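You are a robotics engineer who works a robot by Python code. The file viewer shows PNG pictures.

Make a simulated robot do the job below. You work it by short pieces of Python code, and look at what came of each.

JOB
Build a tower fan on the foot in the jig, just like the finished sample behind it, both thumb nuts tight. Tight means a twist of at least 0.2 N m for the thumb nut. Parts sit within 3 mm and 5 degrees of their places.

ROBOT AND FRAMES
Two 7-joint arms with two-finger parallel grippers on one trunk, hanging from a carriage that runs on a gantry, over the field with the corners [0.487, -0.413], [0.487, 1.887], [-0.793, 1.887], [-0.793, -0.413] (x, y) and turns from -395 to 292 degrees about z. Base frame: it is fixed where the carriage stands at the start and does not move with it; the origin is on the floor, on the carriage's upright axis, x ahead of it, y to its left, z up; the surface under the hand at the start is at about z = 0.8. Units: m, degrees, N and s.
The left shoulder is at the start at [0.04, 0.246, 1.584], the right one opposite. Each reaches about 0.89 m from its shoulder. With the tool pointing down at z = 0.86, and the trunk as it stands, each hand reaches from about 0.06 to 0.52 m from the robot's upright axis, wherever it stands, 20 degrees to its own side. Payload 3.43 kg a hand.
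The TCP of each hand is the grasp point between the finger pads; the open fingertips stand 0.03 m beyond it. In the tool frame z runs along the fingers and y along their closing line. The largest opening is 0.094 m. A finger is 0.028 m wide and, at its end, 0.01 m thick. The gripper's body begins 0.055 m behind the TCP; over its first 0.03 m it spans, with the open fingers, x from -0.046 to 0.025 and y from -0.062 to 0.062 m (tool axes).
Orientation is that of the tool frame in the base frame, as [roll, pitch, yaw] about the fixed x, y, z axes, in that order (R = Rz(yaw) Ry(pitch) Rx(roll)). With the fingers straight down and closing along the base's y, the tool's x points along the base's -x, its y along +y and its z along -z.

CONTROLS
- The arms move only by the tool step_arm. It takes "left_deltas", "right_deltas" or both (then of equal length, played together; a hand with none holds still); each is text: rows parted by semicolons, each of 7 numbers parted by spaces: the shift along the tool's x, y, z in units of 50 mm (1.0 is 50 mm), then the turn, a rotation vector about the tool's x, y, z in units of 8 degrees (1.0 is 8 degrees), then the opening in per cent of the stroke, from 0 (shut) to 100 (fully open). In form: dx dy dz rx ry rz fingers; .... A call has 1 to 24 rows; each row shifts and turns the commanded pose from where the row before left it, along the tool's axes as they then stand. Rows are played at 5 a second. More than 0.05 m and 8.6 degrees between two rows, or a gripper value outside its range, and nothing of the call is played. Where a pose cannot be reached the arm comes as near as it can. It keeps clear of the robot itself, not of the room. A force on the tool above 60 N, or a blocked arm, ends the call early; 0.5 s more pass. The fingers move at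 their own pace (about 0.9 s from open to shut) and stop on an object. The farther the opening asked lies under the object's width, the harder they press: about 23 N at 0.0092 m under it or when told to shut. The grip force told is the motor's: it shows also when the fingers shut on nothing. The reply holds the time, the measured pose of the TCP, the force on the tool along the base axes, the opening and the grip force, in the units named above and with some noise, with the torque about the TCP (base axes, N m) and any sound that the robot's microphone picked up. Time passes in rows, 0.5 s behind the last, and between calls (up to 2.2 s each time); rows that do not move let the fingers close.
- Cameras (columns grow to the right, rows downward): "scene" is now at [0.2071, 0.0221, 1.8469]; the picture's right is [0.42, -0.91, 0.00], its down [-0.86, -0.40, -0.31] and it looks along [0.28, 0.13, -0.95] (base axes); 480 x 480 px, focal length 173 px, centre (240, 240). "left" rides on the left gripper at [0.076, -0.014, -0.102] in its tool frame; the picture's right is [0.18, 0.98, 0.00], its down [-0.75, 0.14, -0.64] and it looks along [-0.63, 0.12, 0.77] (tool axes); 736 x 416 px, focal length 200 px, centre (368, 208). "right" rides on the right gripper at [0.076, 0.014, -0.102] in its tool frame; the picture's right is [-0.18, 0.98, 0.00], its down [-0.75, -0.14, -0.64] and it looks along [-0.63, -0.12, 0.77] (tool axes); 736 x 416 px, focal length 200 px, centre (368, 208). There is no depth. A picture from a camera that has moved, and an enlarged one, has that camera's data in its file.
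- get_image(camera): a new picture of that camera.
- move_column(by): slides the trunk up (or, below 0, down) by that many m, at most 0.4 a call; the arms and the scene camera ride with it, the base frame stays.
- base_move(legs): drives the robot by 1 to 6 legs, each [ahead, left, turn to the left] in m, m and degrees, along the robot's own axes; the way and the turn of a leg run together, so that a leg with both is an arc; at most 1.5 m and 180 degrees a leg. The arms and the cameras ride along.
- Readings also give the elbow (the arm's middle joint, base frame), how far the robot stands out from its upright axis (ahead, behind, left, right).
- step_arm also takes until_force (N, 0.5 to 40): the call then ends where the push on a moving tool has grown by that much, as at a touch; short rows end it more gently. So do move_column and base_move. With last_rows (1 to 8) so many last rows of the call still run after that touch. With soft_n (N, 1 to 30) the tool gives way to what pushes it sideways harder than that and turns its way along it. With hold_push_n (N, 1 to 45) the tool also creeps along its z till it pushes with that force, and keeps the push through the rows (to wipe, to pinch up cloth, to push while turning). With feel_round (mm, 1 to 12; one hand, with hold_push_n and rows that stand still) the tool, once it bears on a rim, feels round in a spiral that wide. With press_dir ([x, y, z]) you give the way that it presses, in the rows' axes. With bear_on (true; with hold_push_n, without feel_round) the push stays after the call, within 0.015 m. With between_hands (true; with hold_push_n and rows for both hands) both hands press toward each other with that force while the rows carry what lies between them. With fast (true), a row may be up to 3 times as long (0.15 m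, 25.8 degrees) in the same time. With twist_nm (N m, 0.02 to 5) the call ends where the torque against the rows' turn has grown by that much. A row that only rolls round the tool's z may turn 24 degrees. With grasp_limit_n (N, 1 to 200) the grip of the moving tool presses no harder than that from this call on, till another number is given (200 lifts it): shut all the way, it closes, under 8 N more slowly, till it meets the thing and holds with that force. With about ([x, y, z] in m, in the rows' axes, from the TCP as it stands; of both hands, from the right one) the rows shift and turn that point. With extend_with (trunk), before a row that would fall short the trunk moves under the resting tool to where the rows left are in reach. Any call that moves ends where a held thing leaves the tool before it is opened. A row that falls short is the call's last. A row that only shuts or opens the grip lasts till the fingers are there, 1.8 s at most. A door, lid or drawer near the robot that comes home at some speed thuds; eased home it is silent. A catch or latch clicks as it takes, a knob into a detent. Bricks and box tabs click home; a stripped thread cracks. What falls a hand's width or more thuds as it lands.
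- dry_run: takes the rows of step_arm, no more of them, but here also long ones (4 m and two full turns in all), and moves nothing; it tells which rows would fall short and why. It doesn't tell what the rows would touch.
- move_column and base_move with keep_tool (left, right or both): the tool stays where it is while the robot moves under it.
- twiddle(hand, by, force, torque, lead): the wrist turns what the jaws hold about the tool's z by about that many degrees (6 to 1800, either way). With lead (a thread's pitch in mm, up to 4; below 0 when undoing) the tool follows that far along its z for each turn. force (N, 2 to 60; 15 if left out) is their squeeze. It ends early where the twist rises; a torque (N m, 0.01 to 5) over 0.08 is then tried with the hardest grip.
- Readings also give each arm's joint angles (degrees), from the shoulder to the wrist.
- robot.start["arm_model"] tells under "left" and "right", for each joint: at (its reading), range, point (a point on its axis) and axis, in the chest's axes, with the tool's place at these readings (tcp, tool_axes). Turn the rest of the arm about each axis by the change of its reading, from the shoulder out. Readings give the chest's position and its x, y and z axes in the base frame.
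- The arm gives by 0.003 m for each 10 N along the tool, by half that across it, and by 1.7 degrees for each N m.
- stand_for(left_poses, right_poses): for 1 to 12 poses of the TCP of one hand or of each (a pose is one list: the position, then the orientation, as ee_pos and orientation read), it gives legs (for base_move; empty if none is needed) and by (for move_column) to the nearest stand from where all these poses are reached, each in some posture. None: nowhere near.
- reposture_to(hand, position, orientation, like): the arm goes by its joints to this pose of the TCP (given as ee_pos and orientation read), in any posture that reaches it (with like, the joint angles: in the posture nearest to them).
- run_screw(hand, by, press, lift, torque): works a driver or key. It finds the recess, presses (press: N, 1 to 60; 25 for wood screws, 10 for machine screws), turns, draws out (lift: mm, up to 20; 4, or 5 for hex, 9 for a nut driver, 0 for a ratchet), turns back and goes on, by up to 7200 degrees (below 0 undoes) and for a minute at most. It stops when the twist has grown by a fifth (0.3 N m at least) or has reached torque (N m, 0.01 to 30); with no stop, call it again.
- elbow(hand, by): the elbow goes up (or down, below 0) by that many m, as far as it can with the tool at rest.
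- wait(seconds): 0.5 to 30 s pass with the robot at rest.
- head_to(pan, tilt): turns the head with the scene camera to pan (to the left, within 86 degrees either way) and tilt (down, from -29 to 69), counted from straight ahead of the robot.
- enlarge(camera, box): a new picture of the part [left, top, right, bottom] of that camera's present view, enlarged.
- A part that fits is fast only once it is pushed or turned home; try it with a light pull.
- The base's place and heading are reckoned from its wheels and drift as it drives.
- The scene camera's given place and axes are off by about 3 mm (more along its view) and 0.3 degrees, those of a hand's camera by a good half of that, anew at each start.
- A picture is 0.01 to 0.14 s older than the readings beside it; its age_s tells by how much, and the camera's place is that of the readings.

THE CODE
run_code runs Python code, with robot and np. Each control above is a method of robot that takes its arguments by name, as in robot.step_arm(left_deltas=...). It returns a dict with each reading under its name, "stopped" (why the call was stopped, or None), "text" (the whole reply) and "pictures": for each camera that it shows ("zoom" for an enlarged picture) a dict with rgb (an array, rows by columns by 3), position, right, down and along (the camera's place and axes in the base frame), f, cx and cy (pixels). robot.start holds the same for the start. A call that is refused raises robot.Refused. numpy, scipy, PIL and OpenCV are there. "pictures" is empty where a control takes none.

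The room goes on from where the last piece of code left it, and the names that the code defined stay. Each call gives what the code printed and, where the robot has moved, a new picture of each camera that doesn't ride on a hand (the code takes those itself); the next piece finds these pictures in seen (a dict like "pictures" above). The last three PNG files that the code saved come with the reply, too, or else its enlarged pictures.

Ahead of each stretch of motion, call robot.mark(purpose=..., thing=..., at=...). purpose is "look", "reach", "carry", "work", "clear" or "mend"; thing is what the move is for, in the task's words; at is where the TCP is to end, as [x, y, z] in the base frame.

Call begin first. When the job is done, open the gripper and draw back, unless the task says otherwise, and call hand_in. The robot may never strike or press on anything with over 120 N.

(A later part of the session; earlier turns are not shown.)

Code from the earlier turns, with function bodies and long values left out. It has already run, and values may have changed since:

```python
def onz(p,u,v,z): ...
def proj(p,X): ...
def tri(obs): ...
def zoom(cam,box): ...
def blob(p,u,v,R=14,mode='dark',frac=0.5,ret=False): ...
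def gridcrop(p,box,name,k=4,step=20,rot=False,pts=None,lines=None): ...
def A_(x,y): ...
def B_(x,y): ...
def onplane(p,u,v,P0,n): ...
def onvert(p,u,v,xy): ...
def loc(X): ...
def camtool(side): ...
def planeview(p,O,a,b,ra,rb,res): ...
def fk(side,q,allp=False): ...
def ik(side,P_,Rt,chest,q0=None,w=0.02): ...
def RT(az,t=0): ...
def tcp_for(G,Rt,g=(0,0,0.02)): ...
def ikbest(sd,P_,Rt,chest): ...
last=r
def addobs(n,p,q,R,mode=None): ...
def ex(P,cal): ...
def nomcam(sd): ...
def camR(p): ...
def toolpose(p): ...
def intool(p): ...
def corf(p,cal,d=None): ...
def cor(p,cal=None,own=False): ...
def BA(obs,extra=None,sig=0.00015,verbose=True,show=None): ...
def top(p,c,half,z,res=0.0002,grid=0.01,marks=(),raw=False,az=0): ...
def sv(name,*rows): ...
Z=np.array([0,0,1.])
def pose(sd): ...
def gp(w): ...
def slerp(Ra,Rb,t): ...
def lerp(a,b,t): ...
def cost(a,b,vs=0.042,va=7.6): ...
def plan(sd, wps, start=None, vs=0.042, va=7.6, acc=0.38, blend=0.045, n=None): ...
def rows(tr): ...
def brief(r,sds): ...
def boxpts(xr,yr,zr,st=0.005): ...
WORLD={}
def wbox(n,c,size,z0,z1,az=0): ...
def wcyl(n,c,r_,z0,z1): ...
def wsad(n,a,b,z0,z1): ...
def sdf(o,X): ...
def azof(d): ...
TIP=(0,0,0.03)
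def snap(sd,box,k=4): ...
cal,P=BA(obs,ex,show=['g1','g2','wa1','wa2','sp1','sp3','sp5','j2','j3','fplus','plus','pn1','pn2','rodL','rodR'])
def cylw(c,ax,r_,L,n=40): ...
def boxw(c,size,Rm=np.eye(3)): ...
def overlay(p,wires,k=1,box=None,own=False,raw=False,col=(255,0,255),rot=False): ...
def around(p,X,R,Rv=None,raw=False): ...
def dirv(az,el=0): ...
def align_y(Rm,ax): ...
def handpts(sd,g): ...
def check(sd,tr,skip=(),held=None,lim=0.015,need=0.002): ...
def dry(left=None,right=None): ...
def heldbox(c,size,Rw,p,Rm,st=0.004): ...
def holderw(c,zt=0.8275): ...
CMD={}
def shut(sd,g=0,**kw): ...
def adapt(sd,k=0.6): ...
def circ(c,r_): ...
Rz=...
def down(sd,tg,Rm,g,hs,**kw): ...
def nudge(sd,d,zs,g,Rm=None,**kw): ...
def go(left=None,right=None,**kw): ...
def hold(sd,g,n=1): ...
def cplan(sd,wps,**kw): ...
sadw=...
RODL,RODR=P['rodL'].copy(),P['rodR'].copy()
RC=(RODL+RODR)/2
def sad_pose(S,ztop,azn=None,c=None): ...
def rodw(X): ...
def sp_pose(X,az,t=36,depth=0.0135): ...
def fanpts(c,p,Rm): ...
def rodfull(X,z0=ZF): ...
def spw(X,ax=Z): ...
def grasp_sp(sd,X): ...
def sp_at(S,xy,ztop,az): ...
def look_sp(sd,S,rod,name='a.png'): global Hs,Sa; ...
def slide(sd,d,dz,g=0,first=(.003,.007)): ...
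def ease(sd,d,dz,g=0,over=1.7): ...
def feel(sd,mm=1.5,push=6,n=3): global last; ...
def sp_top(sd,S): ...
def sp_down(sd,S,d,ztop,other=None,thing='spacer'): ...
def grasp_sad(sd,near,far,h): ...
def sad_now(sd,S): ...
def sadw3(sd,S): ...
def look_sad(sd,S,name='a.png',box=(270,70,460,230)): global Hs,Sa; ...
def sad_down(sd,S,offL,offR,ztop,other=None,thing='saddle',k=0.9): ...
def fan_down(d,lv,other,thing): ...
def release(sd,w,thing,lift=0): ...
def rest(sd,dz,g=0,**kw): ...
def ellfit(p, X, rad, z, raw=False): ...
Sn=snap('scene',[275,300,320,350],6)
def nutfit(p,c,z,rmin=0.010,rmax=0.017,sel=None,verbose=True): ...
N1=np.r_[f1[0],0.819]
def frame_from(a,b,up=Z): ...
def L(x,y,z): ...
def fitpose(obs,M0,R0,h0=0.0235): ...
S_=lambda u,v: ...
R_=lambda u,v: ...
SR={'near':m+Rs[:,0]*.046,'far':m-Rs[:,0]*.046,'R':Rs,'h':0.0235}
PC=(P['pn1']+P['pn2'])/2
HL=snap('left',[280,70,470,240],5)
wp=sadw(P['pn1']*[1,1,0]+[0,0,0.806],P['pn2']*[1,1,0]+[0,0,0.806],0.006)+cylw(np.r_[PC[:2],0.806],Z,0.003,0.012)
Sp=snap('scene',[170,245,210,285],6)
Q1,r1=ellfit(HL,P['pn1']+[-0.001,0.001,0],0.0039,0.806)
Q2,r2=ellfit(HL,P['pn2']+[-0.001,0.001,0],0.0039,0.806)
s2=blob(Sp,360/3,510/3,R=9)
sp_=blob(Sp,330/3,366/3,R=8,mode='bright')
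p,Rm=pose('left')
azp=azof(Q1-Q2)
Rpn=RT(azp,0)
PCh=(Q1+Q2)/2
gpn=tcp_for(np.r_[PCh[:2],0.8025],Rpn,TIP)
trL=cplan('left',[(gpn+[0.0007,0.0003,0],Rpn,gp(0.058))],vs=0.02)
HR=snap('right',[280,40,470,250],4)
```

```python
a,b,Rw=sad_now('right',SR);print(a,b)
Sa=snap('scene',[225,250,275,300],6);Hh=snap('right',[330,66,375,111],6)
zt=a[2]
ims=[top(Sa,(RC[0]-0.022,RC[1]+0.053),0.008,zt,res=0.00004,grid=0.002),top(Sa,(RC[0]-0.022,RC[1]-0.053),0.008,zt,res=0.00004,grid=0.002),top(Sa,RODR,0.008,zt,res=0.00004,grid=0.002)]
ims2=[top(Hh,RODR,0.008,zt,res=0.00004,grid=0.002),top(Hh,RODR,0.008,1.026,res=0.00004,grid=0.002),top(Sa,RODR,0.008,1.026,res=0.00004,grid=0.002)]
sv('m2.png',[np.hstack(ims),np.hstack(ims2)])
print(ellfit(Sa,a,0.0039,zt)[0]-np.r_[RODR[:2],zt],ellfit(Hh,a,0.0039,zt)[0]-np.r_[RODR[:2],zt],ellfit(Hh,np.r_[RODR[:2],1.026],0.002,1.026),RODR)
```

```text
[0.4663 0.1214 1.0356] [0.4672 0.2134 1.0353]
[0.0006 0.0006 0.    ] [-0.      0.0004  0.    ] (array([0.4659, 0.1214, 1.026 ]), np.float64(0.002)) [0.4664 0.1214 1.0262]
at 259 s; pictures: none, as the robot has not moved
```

View /workdir/runs/start0/m2.png

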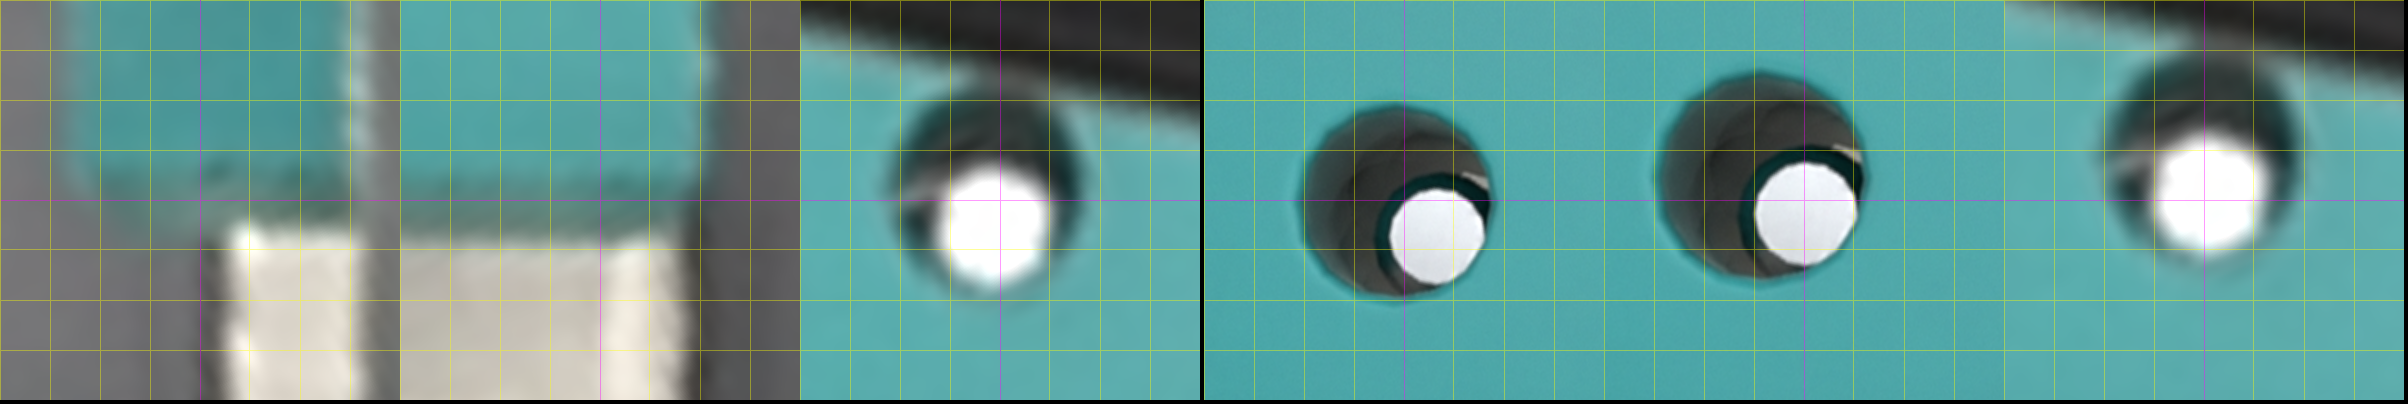

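```python
c=CMD['right'];p,_=pose('right');print(c[0],p)
a,b,_=sad_now('right',SR);m=(a+b)/2;dz=m[2]-1.005
Q=Rz(0.12);b0=m+Q@(c[0]-m)+[-0.0004,-0.00045,0];b0[2]=p[2];Rm=Q@c[1]
tr=[c]+[(b0+[0,0,-h],Rm,0) for h in (-0.002,0.001,0.006,0.017,dz-0.004,dz-0.001,dz+0.0025)]
robot.mark(purpose='carry',thing='teal saddle down the rods',at=tr[-1][0].round(3).tolist())
r=go(right=tr,until_force=4);a,b,_=sad_now('right',SR);print(a,b,(a[2]+b[2])/2-1.005)
HR=snap('right',[280,40,470,250],4)
sv('m1.png',[overlay(HR,sadw3('right',SR)+rodw(RODL)+rodw(RODR))])
```

```text
[0.4659 0.1794 1.0548] [0.4669 0.1799 1.0551]
right t 261.9 F [0.3, -1.2, 0.6] M [-0.04, -0.01, 0.0] open 0.0434 grip 22.7 q [74.5, -4.1, -120.5, 89.4, -60.7, -15.1, 94.2] chest z 1.5374
  >> right joints allow a turn about the tool's z of: [90.0, -280.0]
  >> stopped in row 7 (right hand): the force on the tool changed by as much as was asked; the commanded pose now lies on the row's line, as far along as the tool got
  STOPPED stopped in row 7 (right hand): the force on the tool changed by as much as was asked; the commanded pose now lies on the row's line, as far along as the tool got
  at [0.4656 0.1796 1.0243] err mm [0.1 0.6 2.2] deg [-0.17  0.09 -0.37] rows 7
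[0.465  0.121  1.0048] [0.4659 0.213  1.0045] -0.0003165032727525663
at 262 s; pictures: scene, m1.png
```

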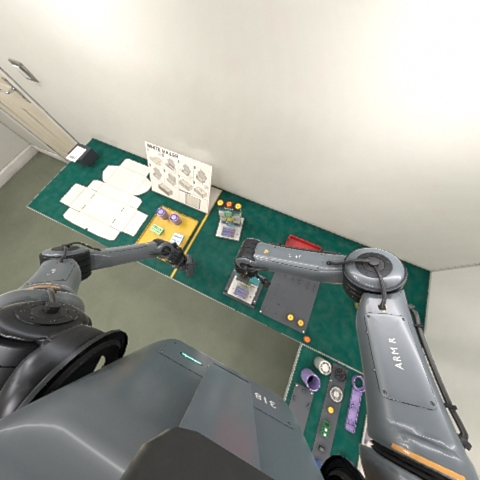

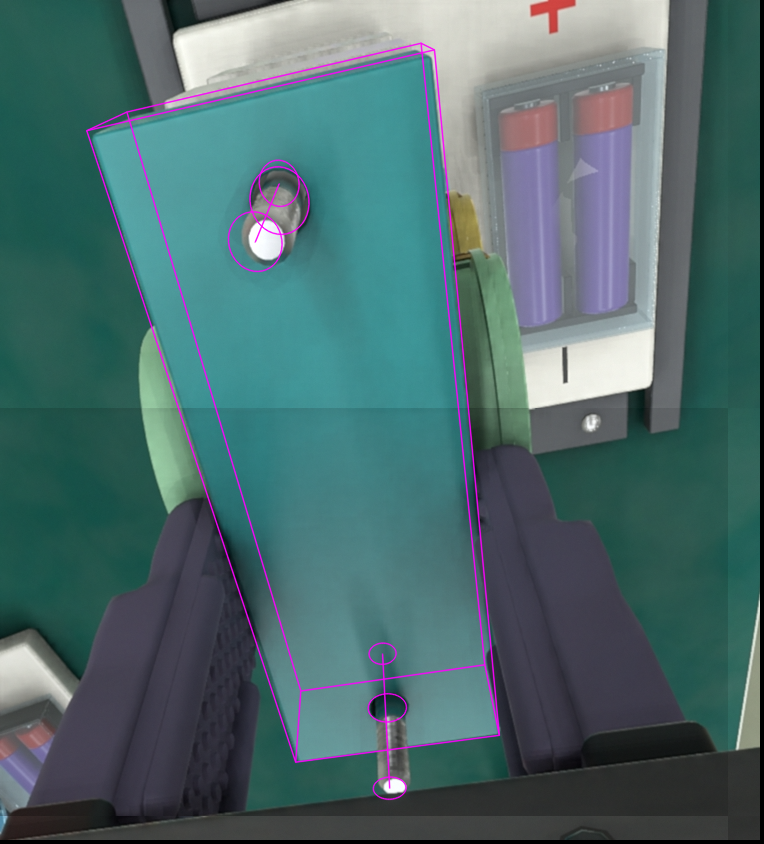

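```python
HL=snap('left',[280,60,470,240],5)
Q1,r1=ellfit(HL,Q1,0.0039,0.806);Q2,r2=ellfit(HL,Q2,0.0039,0.806);print(Q1,Q2,np.linalg.norm(Q1-Q2),azof(Q1-Q2))
p,Rm=pose('left');PCh=(Q1+Q2)/2;print(p,CMD['left'][0],Rm.T@(PCh-p))
gpn=tcp_for(np.r_[PCh[:2],0.8011],Rpn,TIP);tgt=gpn+0.5*np.r_[(CMD['left'][0]-p)[:2],0]
trL=[CMD['left'],(tgt+[0,0,0.003],Rpn,gp(0.056)),(tgt,Rpn,gp(0.054))]
c=CMD['right'];pr,_=pose('right');c2=np.r_[0.5*(c[0]+pr)[:2],pr[2]+0.0005]
trR=[c,(c2,c[1],gp(0.056)),(c2+[0,0,0.0005],c[1],gp(0.056))]
robot.mark(purpose='clear',thing='teal saddle',at=c2.round(3).tolist())
r=go(left=trL,right=trR)
HL=snap('left',[280,60,470,240],5)
sv('m1.png',[overlay(HL,sadw(Q1,Q2,0.006))])
```

```text
[0.4369 0.5333 0.806 ] [0.3666 0.4752 0.806 ] 0.0911909285126842 39.55348706862814
[0.4022 0.504  0.8403] [0.4006 0.5042 0.8404] [-0.0001 -0.0004  0.0343]
left t 263.1 F [-0.1, -0.2, -0.1] M [-0.03, -0.01, 0.0] open 0.0534 grip 0.1 q [10.3, 51.6, -64.5, 78.7, -34.3, -28.6, -50.7] chest z 1.5374
right t 263.1 F [0.6, 0.5, 0.4] M [0.01, 0.0, 0.01] open 0.0559 grip 0.1 q [74.6, -4.0, -120.4, 89.6, -60.9, -15.0, 94.3] chest z 1.5374
  >> left joints allow a turn about the tool's z of: [160.0, -340.0]
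  >> right joints allow a turn about the tool's z of: [90.0, -280.0]
  at [0.4021 0.5053 0.8314] err mm [1.2 1.  0.3] deg [ 0.06  0.12 -0.33] rows 2
  at [0.4663 0.1782 1.0261] err mm [ 0.7 -1.   0.8] deg [-0.22  0.17 -0.2 ] rows 2
at 263 s; pictures: scene, m1.png
```

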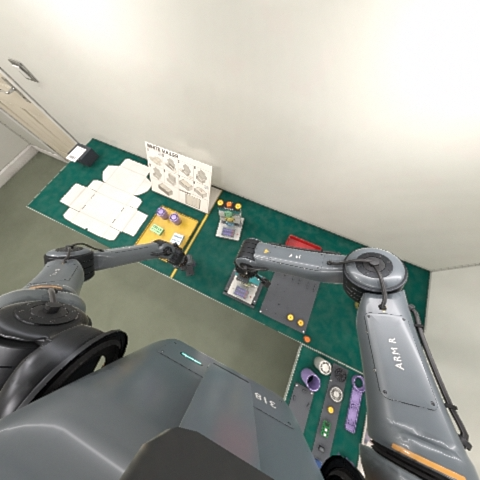

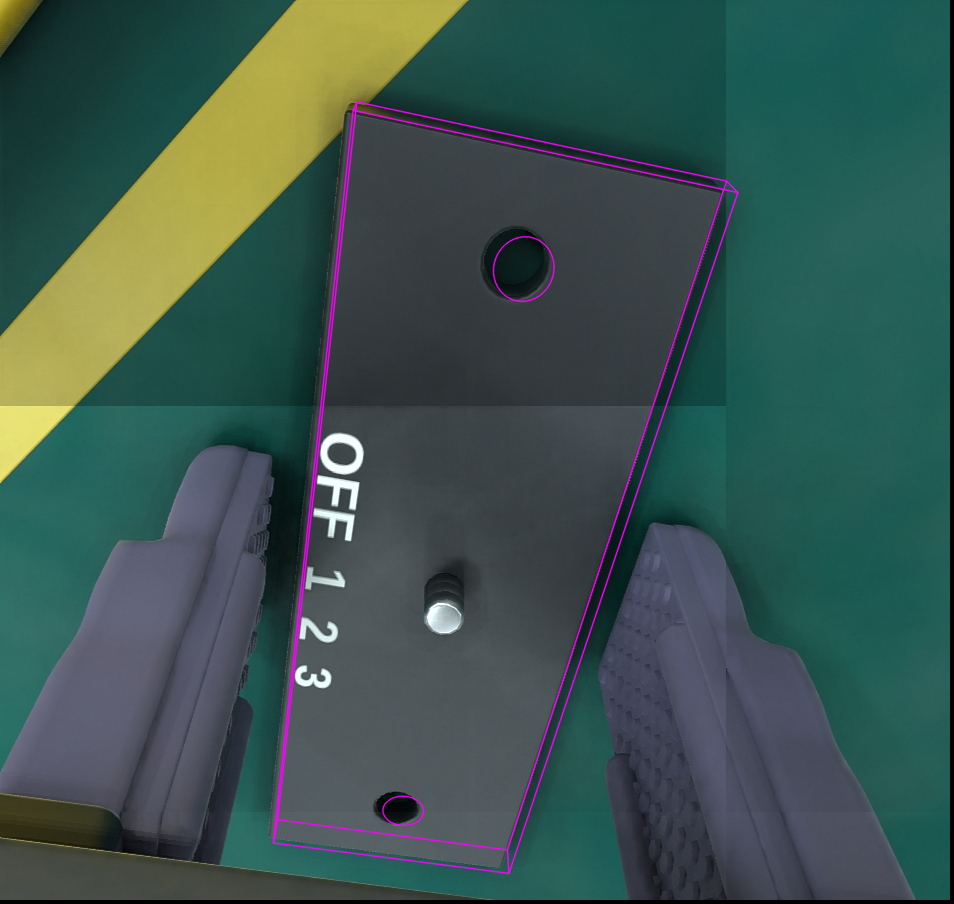

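```python
q1,_=ellfit(HL,Q1,0.0039,0.806);q2,_=ellfit(HL,Q2,0.0039,0.806);print(q1,q2,np.linalg.norm(q1-q2))
c=CMD['left'];pq=c[0]+[-0.0002,0.0002,-0.0006]
robot.mark(purpose='reach',thing='black panel',at=pq.round(3).tolist())
r=go(left=[c,(pq,c[1],gp(0.048)),(pq,c[1],0),(pq,c[1],0)])
HL=snap('left',[280,60,470,240],5)
q1,_=ellfit(HL,Q1,0.0039,0.806);q2,_=ellfit(HL,Q2,0.0039,0.806);print(q1,q2,np.linalg.norm(q1-q2))
p,Rm=pose('left');print(Rm.T@(q1-p),Rm.T@(q2-p))
sv('m1.png',[overlay(HL,sadw(q1,q2,0.006))])
```

```text
[0.4365 0.5346 0.806 ] [0.3661 0.4766 0.806 ] 0.09120446038649727
left t 264.5 F [1.1, 0.4, 0.0] M [-0.01, 0.0, -0.01] open 0.0429 grip 22.7 q [10.3, 51.6, -64.5, 78.7, -34.3, -28.6, -50.7] chest z 1.5374
  >> left_mean force: [-0.5, -0.24, 0.92]
  >> right_mean force: [0.19, 0.18, 0.03]
  >> left joints allow a turn about the tool's z of: [160.0, -340.0]
  at [0.4019 0.5052 0.8314] err mm [1.1 0.7 0.9] deg [ 0.07  0.13 -0.34] rows 3
[0.4366 0.5342 0.806 ] [0.3662 0.4762 0.806 ] 0.09120446038649731
[ 0.0452 -0.0004  0.0254] [-0.046   0.      0.0255]
at 265 s; pictures: scene, m1.png
```

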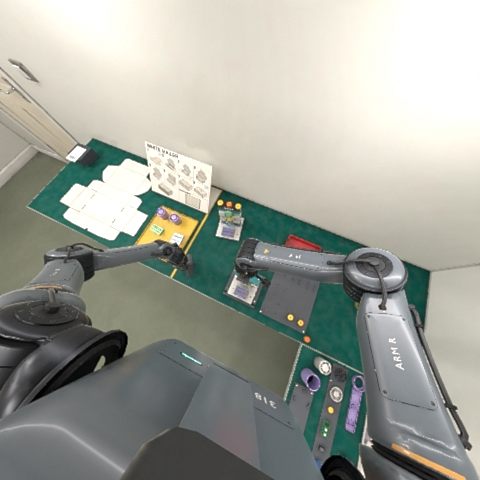

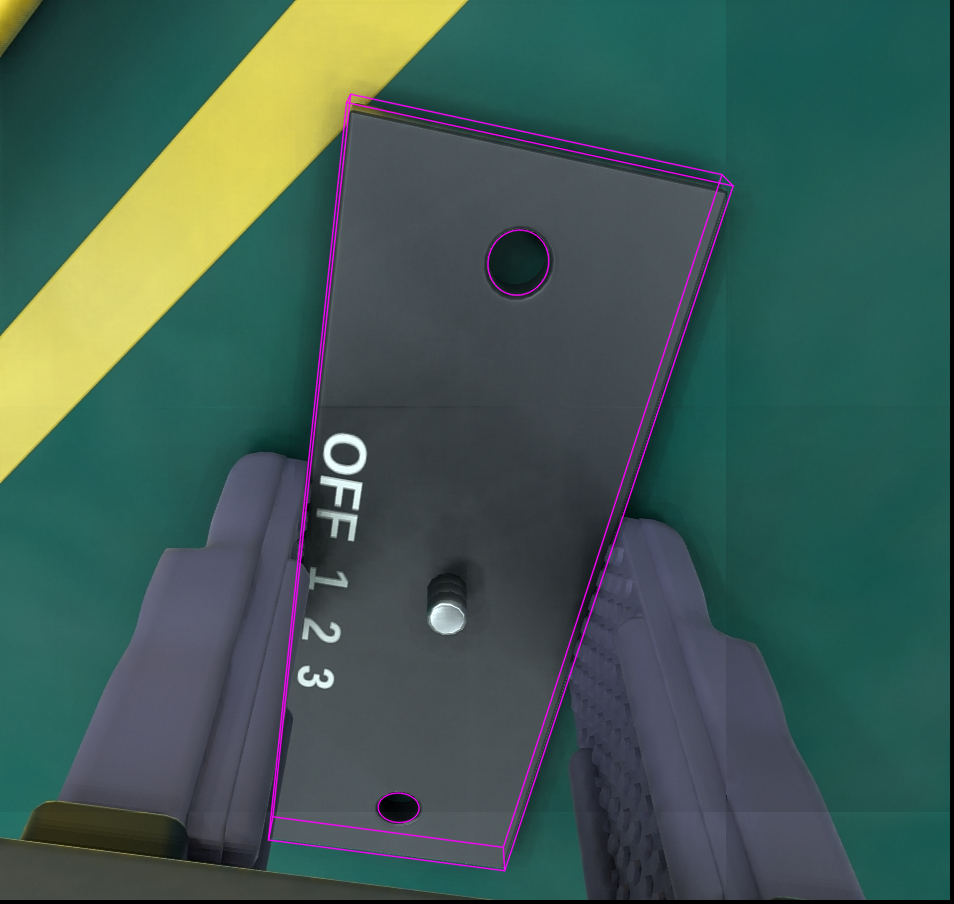

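```python
wbox('tower',RC,(.044,.116),0.8,1.005);WORLD.pop('panel',None);WORLD.pop('post',None)
p,Rm=pose('left');m=Rm.T@((q1+q2)/2-p);m[1]=0;m[0]=-0.0004;m[2]=0.026
Rs=np.array([[1,0,0],[0,-1,0],[0,0,-1.]])
SP={'near':m+Rs[:,0]*.046,'far':m-Rs[:,0]*.046,'R':Rs,'h':0.006}
SP['pts']=boxpts((-.058,.058),(-.022,.022),(-.006,0),.004)@Rs.T+m
pr,Rr=CMD['right'][:2];pl=CMD['left'][0]
Rn=RT(236.8,0);hn=tcp_for(N1+[0,0,0.025],Rn,TIP)
trR=cplan('right',[(pr+[0,0,0.06],Rr,gp(0.056),0.025),(pr+[-0.02,-0.14,0.055],RT(258,0),gp(0.05),0.05),(hn+[0,0,0.07],Rn,gp(0.044),0.05),(hn,Rn,gp(0.044))])
trL=cplan('left',[(pl+[0,0,0.025],Rpn,0)],n=6)
trL=[trL[0]]*(len(trR)-len(trL))+trL
ok=check('right',trR) and dry(trL,trR)
if ok:
    robot.mark(purpose='reach',thing='first thumb nut',at=hn.round(3).tolist())
    r=go(left=trL,right=trR)
    HL=snap('left',[280,60,470,240],4);HR=snap('right',[300,90,440,230],5)
    sv('m1.png',[overlay(HL,sadw3('left',SP)),overlay(HR,cylw(N1-[0,0,0.005],Z,0.0133,0.01)+circ(N1,0.003))])
```

```text
right 14 rows; near: finger-fan0 2mm@0, finger-tower 5mm@0
every row is in reach
left t 268.1 F [0.9, -0.9, -0.7] M [-0.02, -0.03, -0.03] open 0.0429 grip 23.2 q [10.0, 54.9, -63.4, 84.6, -36.9, -30.3, -47.7] chest z 1.5378
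right t 268.1 F [0.5, 0.8, -0.3] M [-0.04, 0.01, 0.02] open 0.0447 grip 0.0 q [50.2, 41.5, -122.1, 94.7, -30.7, -32.8, 77.1] chest z 1.5378
  >> left joints allow a turn about the tool's z of: [140.0, -350.0]
  >> right joints allow a turn about the tool's z of: [250.0, -260.0]
  at [0.4022 0.5043 0.8565] err mm [ 1.4 -0.2  1. ] deg [-0.05  0.3  -0.33] rows 14
  at [ 0.3885 -0.1138  0.8746] err mm [ 1.6 -0.2  0.6] deg [-0.11  0.24 -0.08] rows 14
at 268 s; pictures: scene, m1.png
```

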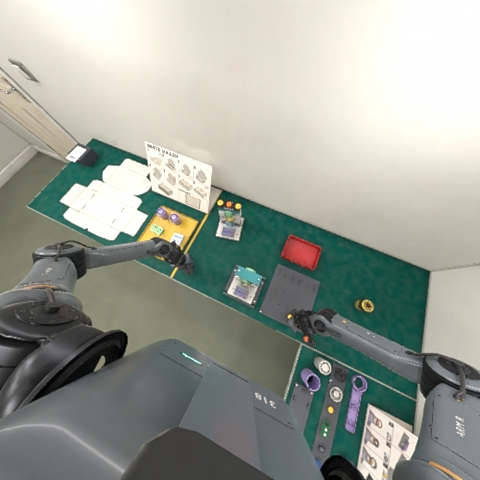

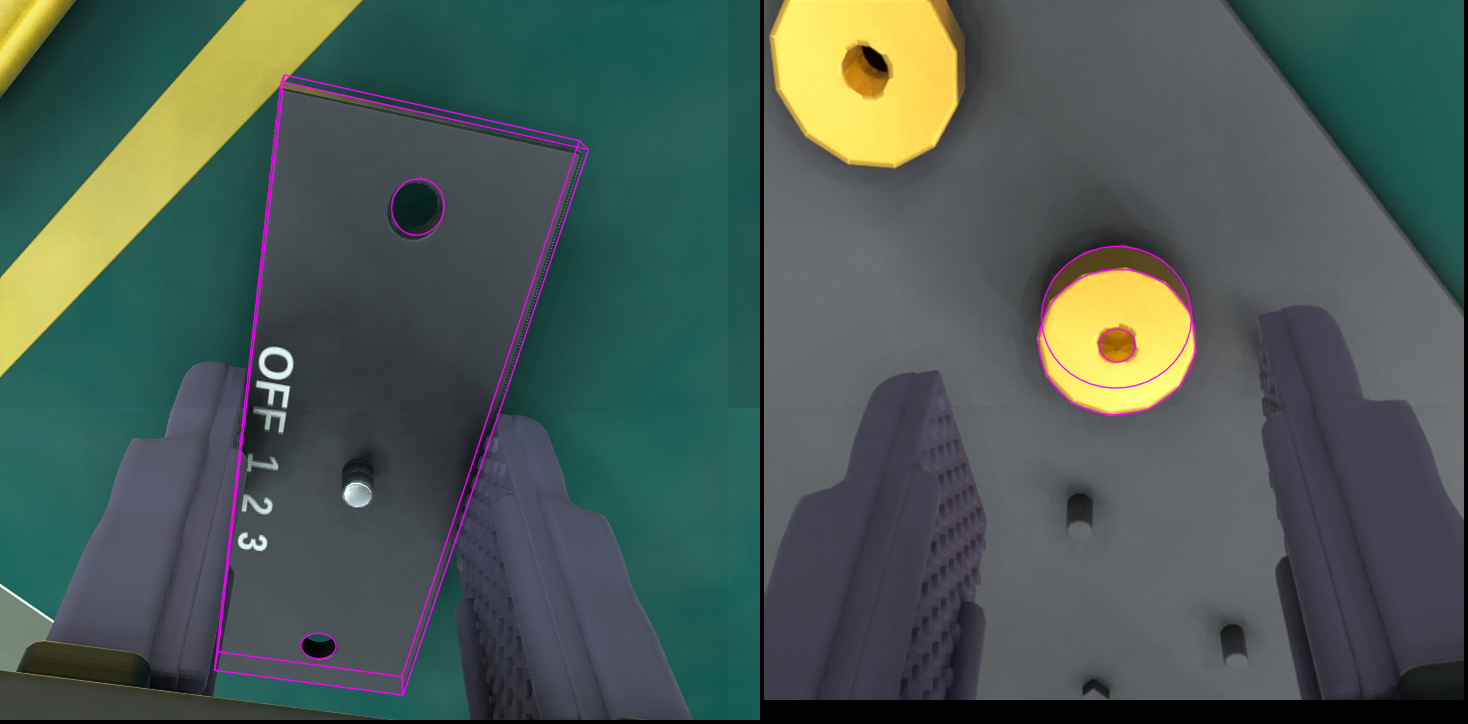

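```python
Xn,rn=ellfit(HR,N1,0.0031,0.819);f=nutfit(HR,N1,0.819,sel=lambda t:np.abs((t-56.8+180)%360-180)<80);print(Xn,rn)
p,Rm=pose('right');c=CMD['right']
gn=tcp_for(np.r_[Xn[:2],0.8098],Rn,TIP);gn[:2]+=0.6*(c[0]-p)[:2]
trR=cplan('right',[(gn,Rn,gp(0.038))],vs=0.015)
hov,Rh=sad_pose(SP,1.038);pl=CMD['left'][0];print(hov)
trL=cplan('left',[(pl+[0.005,-0.02,0.12],RT(48,0),0,0.05),(hov+[-0.005,0.10,0.045],RT(85,0),0,0.05),(hov+[0,0,0.022],Rh,0,0.016),(hov,Rh,0)],vs=0.036,acc=0.3)
ok=check('left',trL,held=SP['pts'],need=0.005) and check('right',trR,skip=('n1',)) and dry(trL,trR)
if ok:
    robot.mark(purpose='carry',thing='black panel',at=hov.round(3).tolist())
    r=go(left=trL,right=trR)
    a,b,Rw=sad_now('left',SP);print(a-np.r_[RODL[:2],1.038],b-np.r_[RODR[:2],1.038],Rw[:,2])
    HL=snap('left',[280,60,470,240],5);HR=snap('right',[320,120,430,230],6)
    sv('m1.png',[overlay(HL,sadw3('left',SP)+rodw(RODL)+rodw(RODR)),overlay(HR,cylw(N1-[0,0,0.005],Z,0.0133,0.01)+circ(N1,0.003))])
```

```text
centre [ 0.3869 -0.1136] r 13.21 amp 0.184 flat normal az mod 30 25.8 n 157 sd 0.036
[ 0.3869 -0.1136  0.819 ] 0.003334999999999999
[0.4664 0.1677 1.064 ]
left 17 rows; near: held-rodL 6mm@17, held-rodR 6mm@17
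right 5 rows; near: finger-plate 6mm@5, finger-table 10mm@5
every row is in reach
left t 272.0 F [0.4, -0.1, -0.1] M [-0.01, 0.0, -0.01] open 0.0429 grip 22.8 q [72.1, 14.8, -110.0, 105.6, -70.6, -22.9, 89.4] chest z 1.5362
right t 272.0 F [-1.3, 0.2, 12.3] M [0.29, 0.2, 0.07] open 0.0386 grip 0.7 q [47.0, 38.9, -122.0, 88.6, -27.0, -30.2, 74.4] chest z 1.5362
  >> left joints allow a turn about the tool's z of: [280.0, -80.0]
  >> right joints allow a turn about the tool's z of: [250.0, -260.0]
  at [0.4667 0.1689 1.0622] err mm [ 0.3  1.2 -1.8] deg [-0.15  0.18 -0.45] rows 17
  at [ 0.3851 -0.1136  0.8439] err mm [-1.2 -0.   4.1] deg [0.49 0.3  0.03] rows 17
[ 0.0005  0.0012 -0.002 ] [-0.0002  0.0011 -0.0017] [0.0031 0.0026 1.    ]
at 272 s; pictures: scene, m1.png
```

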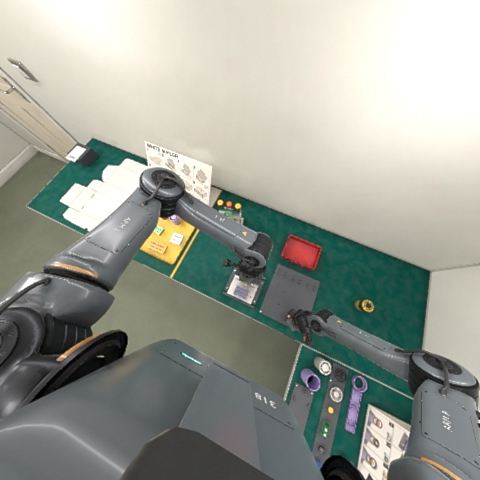

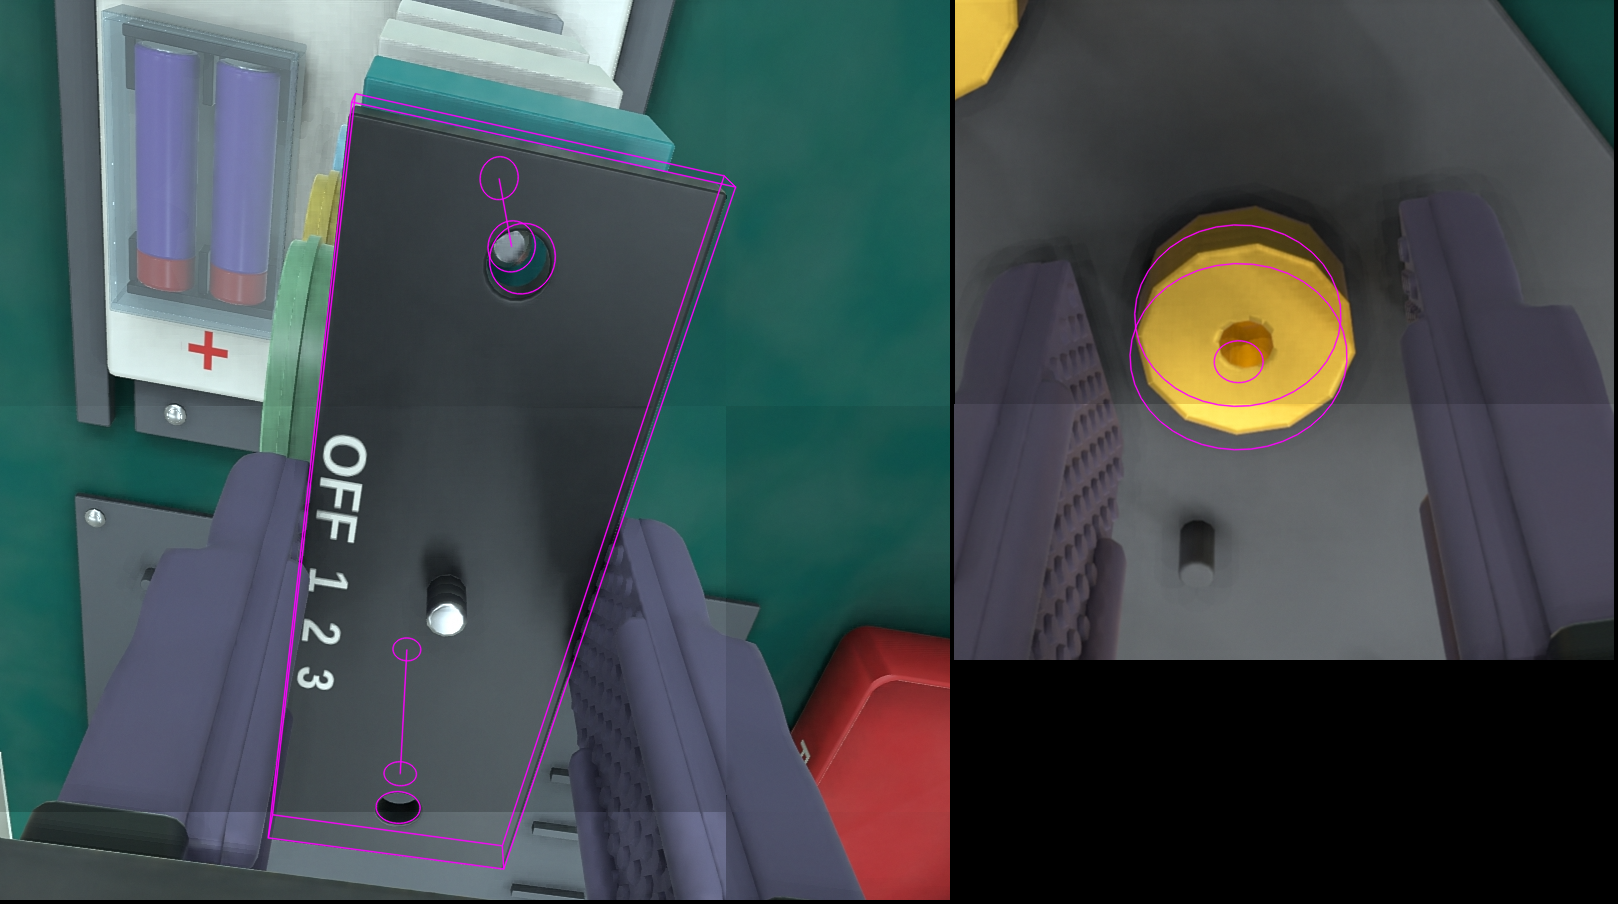

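```python
pegs=[onz(cor(Sn),u/2.5,v/2.5,0.814) for u,v in ((146,270),(192,128),(59,65),(10,204))];print(pegs)
p,Rm=pose('right');print([np.round(Rm.T@(x-p)*1000,1) for x in pegs])
for i,x in enumerate(pegs): wcyl(f'peg{i}',x,0.0025,0.8,0.8145)
c=CMD['right']
robot.mark(purpose='mend',thing='fingertip off the peg beside the first thumb nut',at=(c[0]+[0,0,0.007]).round(3).tolist())
r=go(right=[c,(c[0]+[0,0,0.007],c[1],gp(0.036))])
HR=snap('right',[320,120,430,230],6)
Xn,rn=ellfit(HR,N1,0.0033,0.819);p,Rm=pose('right');print(Xn,Rm.T@(Xn-p),[np.round(Rm.T@(x-p)*1000,1) for x in pegs])
sv('m1.png',[overlay(HR,cylw(N1-[0,0,0.005],Z,0.0133,0.01)+circ(N1,0.003)+circ(pegs[0],.002)+circ(pegs[1],.002))])
```

```text
[array([ 0.3719, -0.0875,  0.814 ]), array([ 0.4215, -0.0865,  0.814 ]), array([ 0.4214, -0.037 ,  0.814 ]), array([ 0.3719, -0.0375,  0.814 ])]
[array([-14.5,  25.1,  30.2]), array([-42.4, -15.9,  29.9]), array([-83.8,  11.2,  30.4]), array([-56.3,  52.4,  30.6])]
right t 273.1 F [0.5, 0.0, -0.2] M [-0.01, 0.0, 0.02] open 0.0363 grip 0.0 q [47.2, 39.3, -121.8, 89.5, -27.6, -31.4, 74.7] chest z 1.5361
  >> right joints allow a turn about the tool's z of: [250.0, -260.0]
  at [ 0.385  -0.114   0.8462] err mm [-1.3 -0.5 -0.6] deg [-0.03  0.01  0.04] rows 1
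[ 0.3848 -0.1147  0.819 ] [ 0.0007 -0.0002  0.0272] [array([-15. ,  25.5,  32.1]), array([-43. , -15.4,  32.1]), array([-84.4,  11.7,  32.1]), array([-56.9,  52.8,  32.1])]
at 273 s; pictures: scene, m1.png
```

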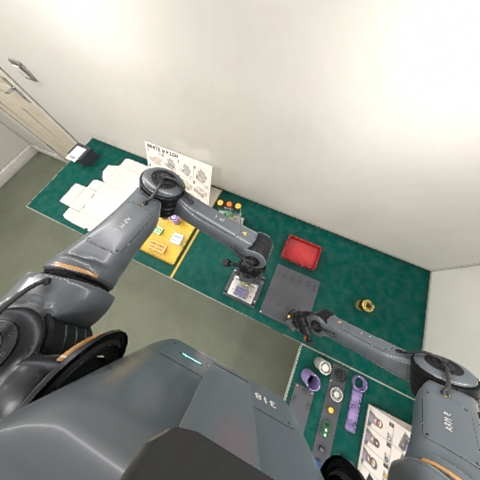

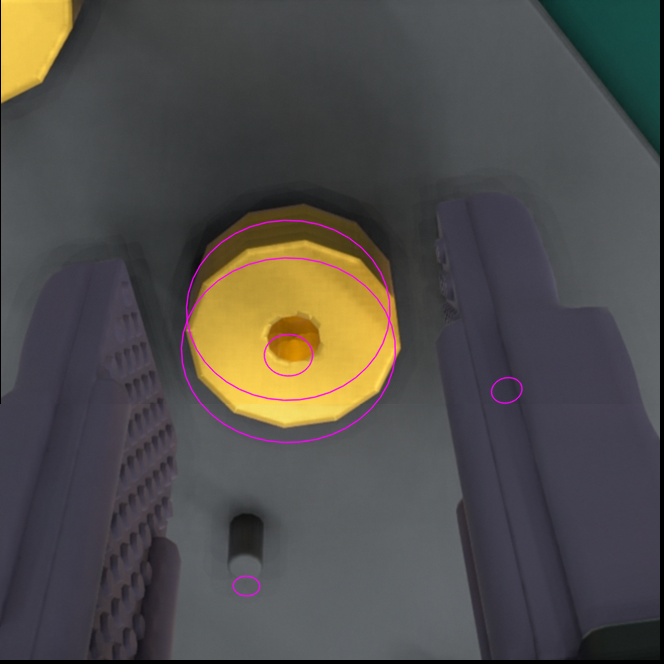

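```python
a,b,Rw=sad_now('left',SP);zt=a[2];print(a,b)
Sa=snap('scene',[225,250,275,300],6);HL=snap('left',[280,60,470,240],6)
ims=[top(Sa,RODL,0.008,zt,res=0.00005,grid=0.002),top(Sa,RODL,0.008,1.026,res=0.00005,grid=0.002),top(HL,RODL,0.008,zt,res=0.00005,grid=0.002),top(HL,RODL,0.008,1.026,res=0.00005,grid=0.002),top(HL,RODR,0.008,zt,res=0.00005,grid=0.002)]
sv('m2.png',ims)
sv('m1.png',[top(Sa,RC,(0.04,0.07),zt,res=0.00012,grid=0.005,marks=[(*a[:2],.0039),(*b[:2],.0039)])])
print(ellfit(HL,a,0.0039,zt)[0]-RODL,ellfit(HL,b,0.0039,zt)[0]-RODR,ellfit(HL,RODL,0.002,1.026)[0]-RODL)
```

```text
[0.4668 0.2148 1.0364] [0.4661 0.1228 1.0366]
[0.0002 0.0006 0.0103] [-0.0002  0.0008  0.0103] [-0.0002 -0.0001 -0.0002]
at 273 s; pictures: m2.png, m1.png
```

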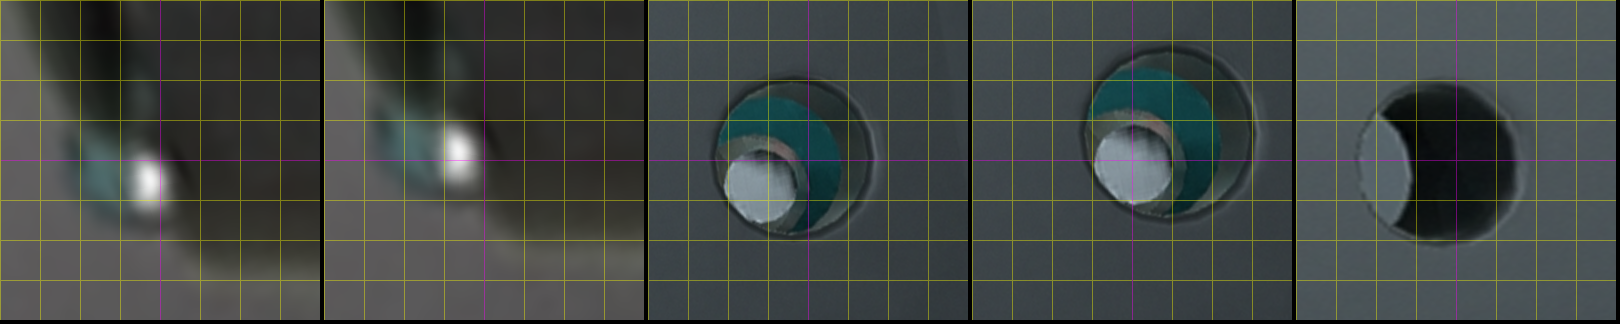

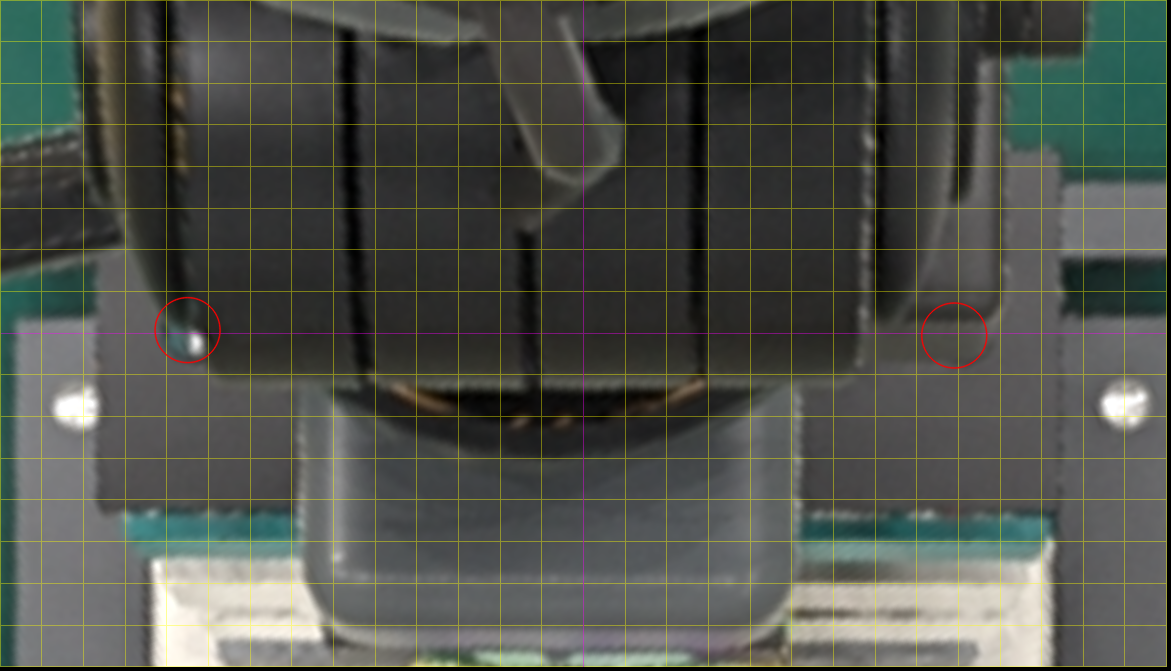

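```python
def down_tr(sd,S,offL,offR,ztop,k=0.9,first=(.001,.004)):
    a,b,_=sad_now(sd,S);m=(a+b)/2;offL,offR=np.array(offL)/1000,np.array(offR)/1000
    th=-(offR[0]-offL[0])/0.092*k;d=-(offL+offR)/2*k;c=CMD[sd];p,_=pose(sd);Q=Rz(np.degrees(th))
    b0=m+Q@(c[0]-m)+np.r_[d,0];b0[2]=p[2];Rm=Q@c[1];dz=m[2]-ztop
    hs=list(first)+list(np.linspace(first[-1],dz-0.004,int(dz/0.012)+2)[1:])+[dz-0.001,dz+0.002]
    return [c]+[(b0+[0,0,-h],Rm,0) for h in hs]
trL=down_tr('left',SP,(0.3,0.75),(0.15,0.8),1.0107)
c=CMD['right'];Rn=RT(265.8,0);b0=c[0]+c[1]@[0.0005,0,0];gn=np.r_[b0[:2],0.8398]
trR=[c]+[(b0+[0,0,0.001*min(i,1)],RT(236.8+29*i/4,0),gp(0.036)) for i in (1,2,3,4)]+[(gn+[0,0,0.003],Rn,gp(0.035)),(gn,Rn,gp(0.034))]
print(len(trL),len(trR));ok=check('right',trR,skip=('n1',),need=0.001)
if ok:
    robot.mark(purpose='carry',thing='black panel down the rods',at=trL[-1][0].round(3).tolist())
    r=go(left=trL,right=trR,until_force=3.5)
    a,b,Rw=sad_now('left',SP);print(a,b)
    HL=snap('left',[280,60,470,240],5);HR=snap('right',[320,120,430,230],6)
    sv('m1.png',[overlay(HL,sadw3('left',SP)+rodw(RODL)+rodw(RODR)),overlay(HR,cylw(N1-[0,0,0.005],Z,0.0133,0.01)+circ(N1,0.003))])
```

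```text
8 7
right 6 rows; near: finger-peg0 2mm@0, finger-plate 6mm@6, finger-table 10mm@6, finger-peg1 14mm@5
left t 275.1 F [-0.9, -0.5, 0.2] M [-0.03, -0.02, 0.01] open 0.0429 grip 23.1 q [69.9, 14.1, -111.2, 102.3, -68.2, -24.2, 86.8] chest z 1.5375
right t 275.1 F [0.2, -0.4, -0.7] M [0.0, 0.0, 0.01] open 0.0345 grip 0.0 q [48.0, 38.1, -123.9, 88.3, -26.4, -30.3, 46.8] chest z 1.5375
  >> left joints allow a turn about the tool's z of: [280.0, -90.0]
  >> right joints allow a turn about the tool's z of: [280.0, -230.0]
  >> stopped in row 7 (left hand): the force on the tool changed by as much as was asked; the commanded pose now lies on the row's line, as far along as the tool got
  STOPPED stopped in row 7 (left hand): the force on the tool changed by as much as was asked; the commanded pose now lies on the row's line, as far along as the tool got
  at [0.4667 0.1673 1.0426] err mm [ 0.4 -0.2  7.9] deg [-0.13  0.06 -0.36] rows 7
  at [ 0.3864 -0.1139  0.8444] err mm [0.4 0.1 4.6] deg [ 0.12 -0.12 -0.1 ] rows 7
[0.4669 0.2128 1.0165] [0.4663 0.1208 1.0168]
at 275 s; pictures: scene, m1.png
```

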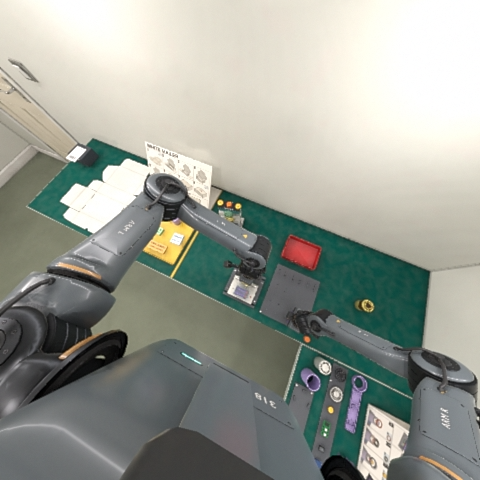

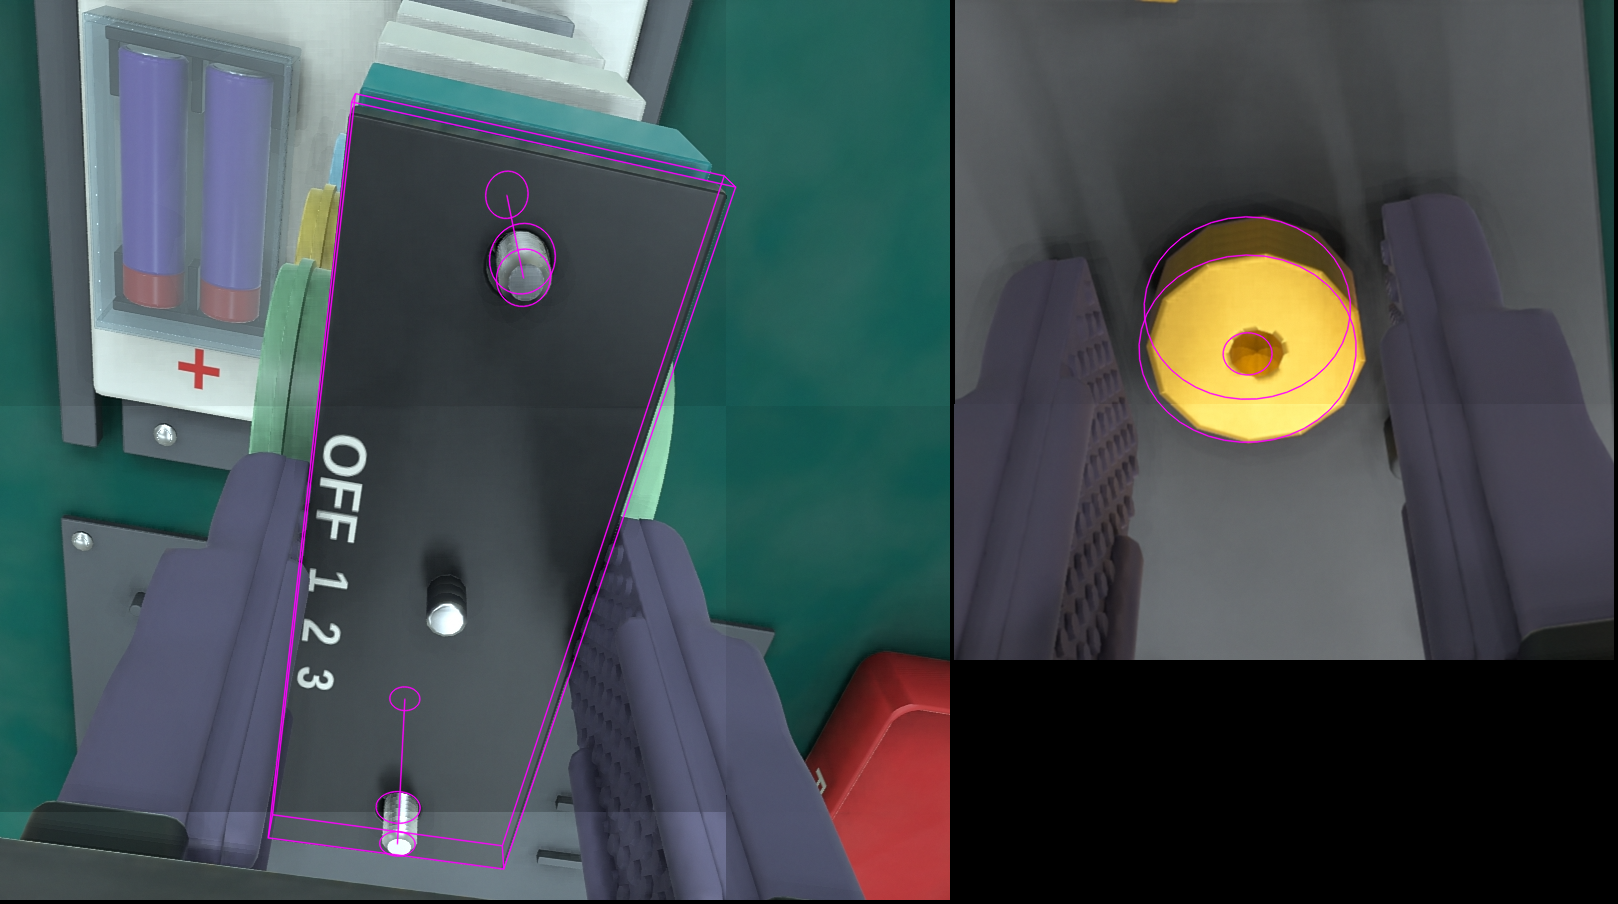

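```python
a,b,Rw=sad_now('left',SP);zt=a[2]
Sa=snap('scene',[225,250,275,300],6);HL=snap('left',[280,60,470,240],6)
ims=[top(HL,RODL,0.008,zt,res=0.00005,grid=0.002),top(HL,RODL,0.008,1.026,res=0.00005,grid=0.002),top(HL,RODR,0.008,zt,res=0.00005,grid=0.002),top(HL,RODR,0.008,1.026,res=0.00005,grid=0.002)]
sv('m2.png',ims)
sv('m1.png',[top(Sa,RC,(0.04,0.07),zt,res=0.00012,grid=0.005,marks=[(*a[:2],.0039),(*b[:2],.0039)])])
print(a,b,CMD['left'][0],pose('left')[0])
```

```text
[0.4669 0.2128 1.0165] [0.4663 0.1208 1.0168] [0.4663 0.1675 1.0425] [0.4667 0.1673 1.0426]
at 275 s; pictures: m2.png, m1.png
```

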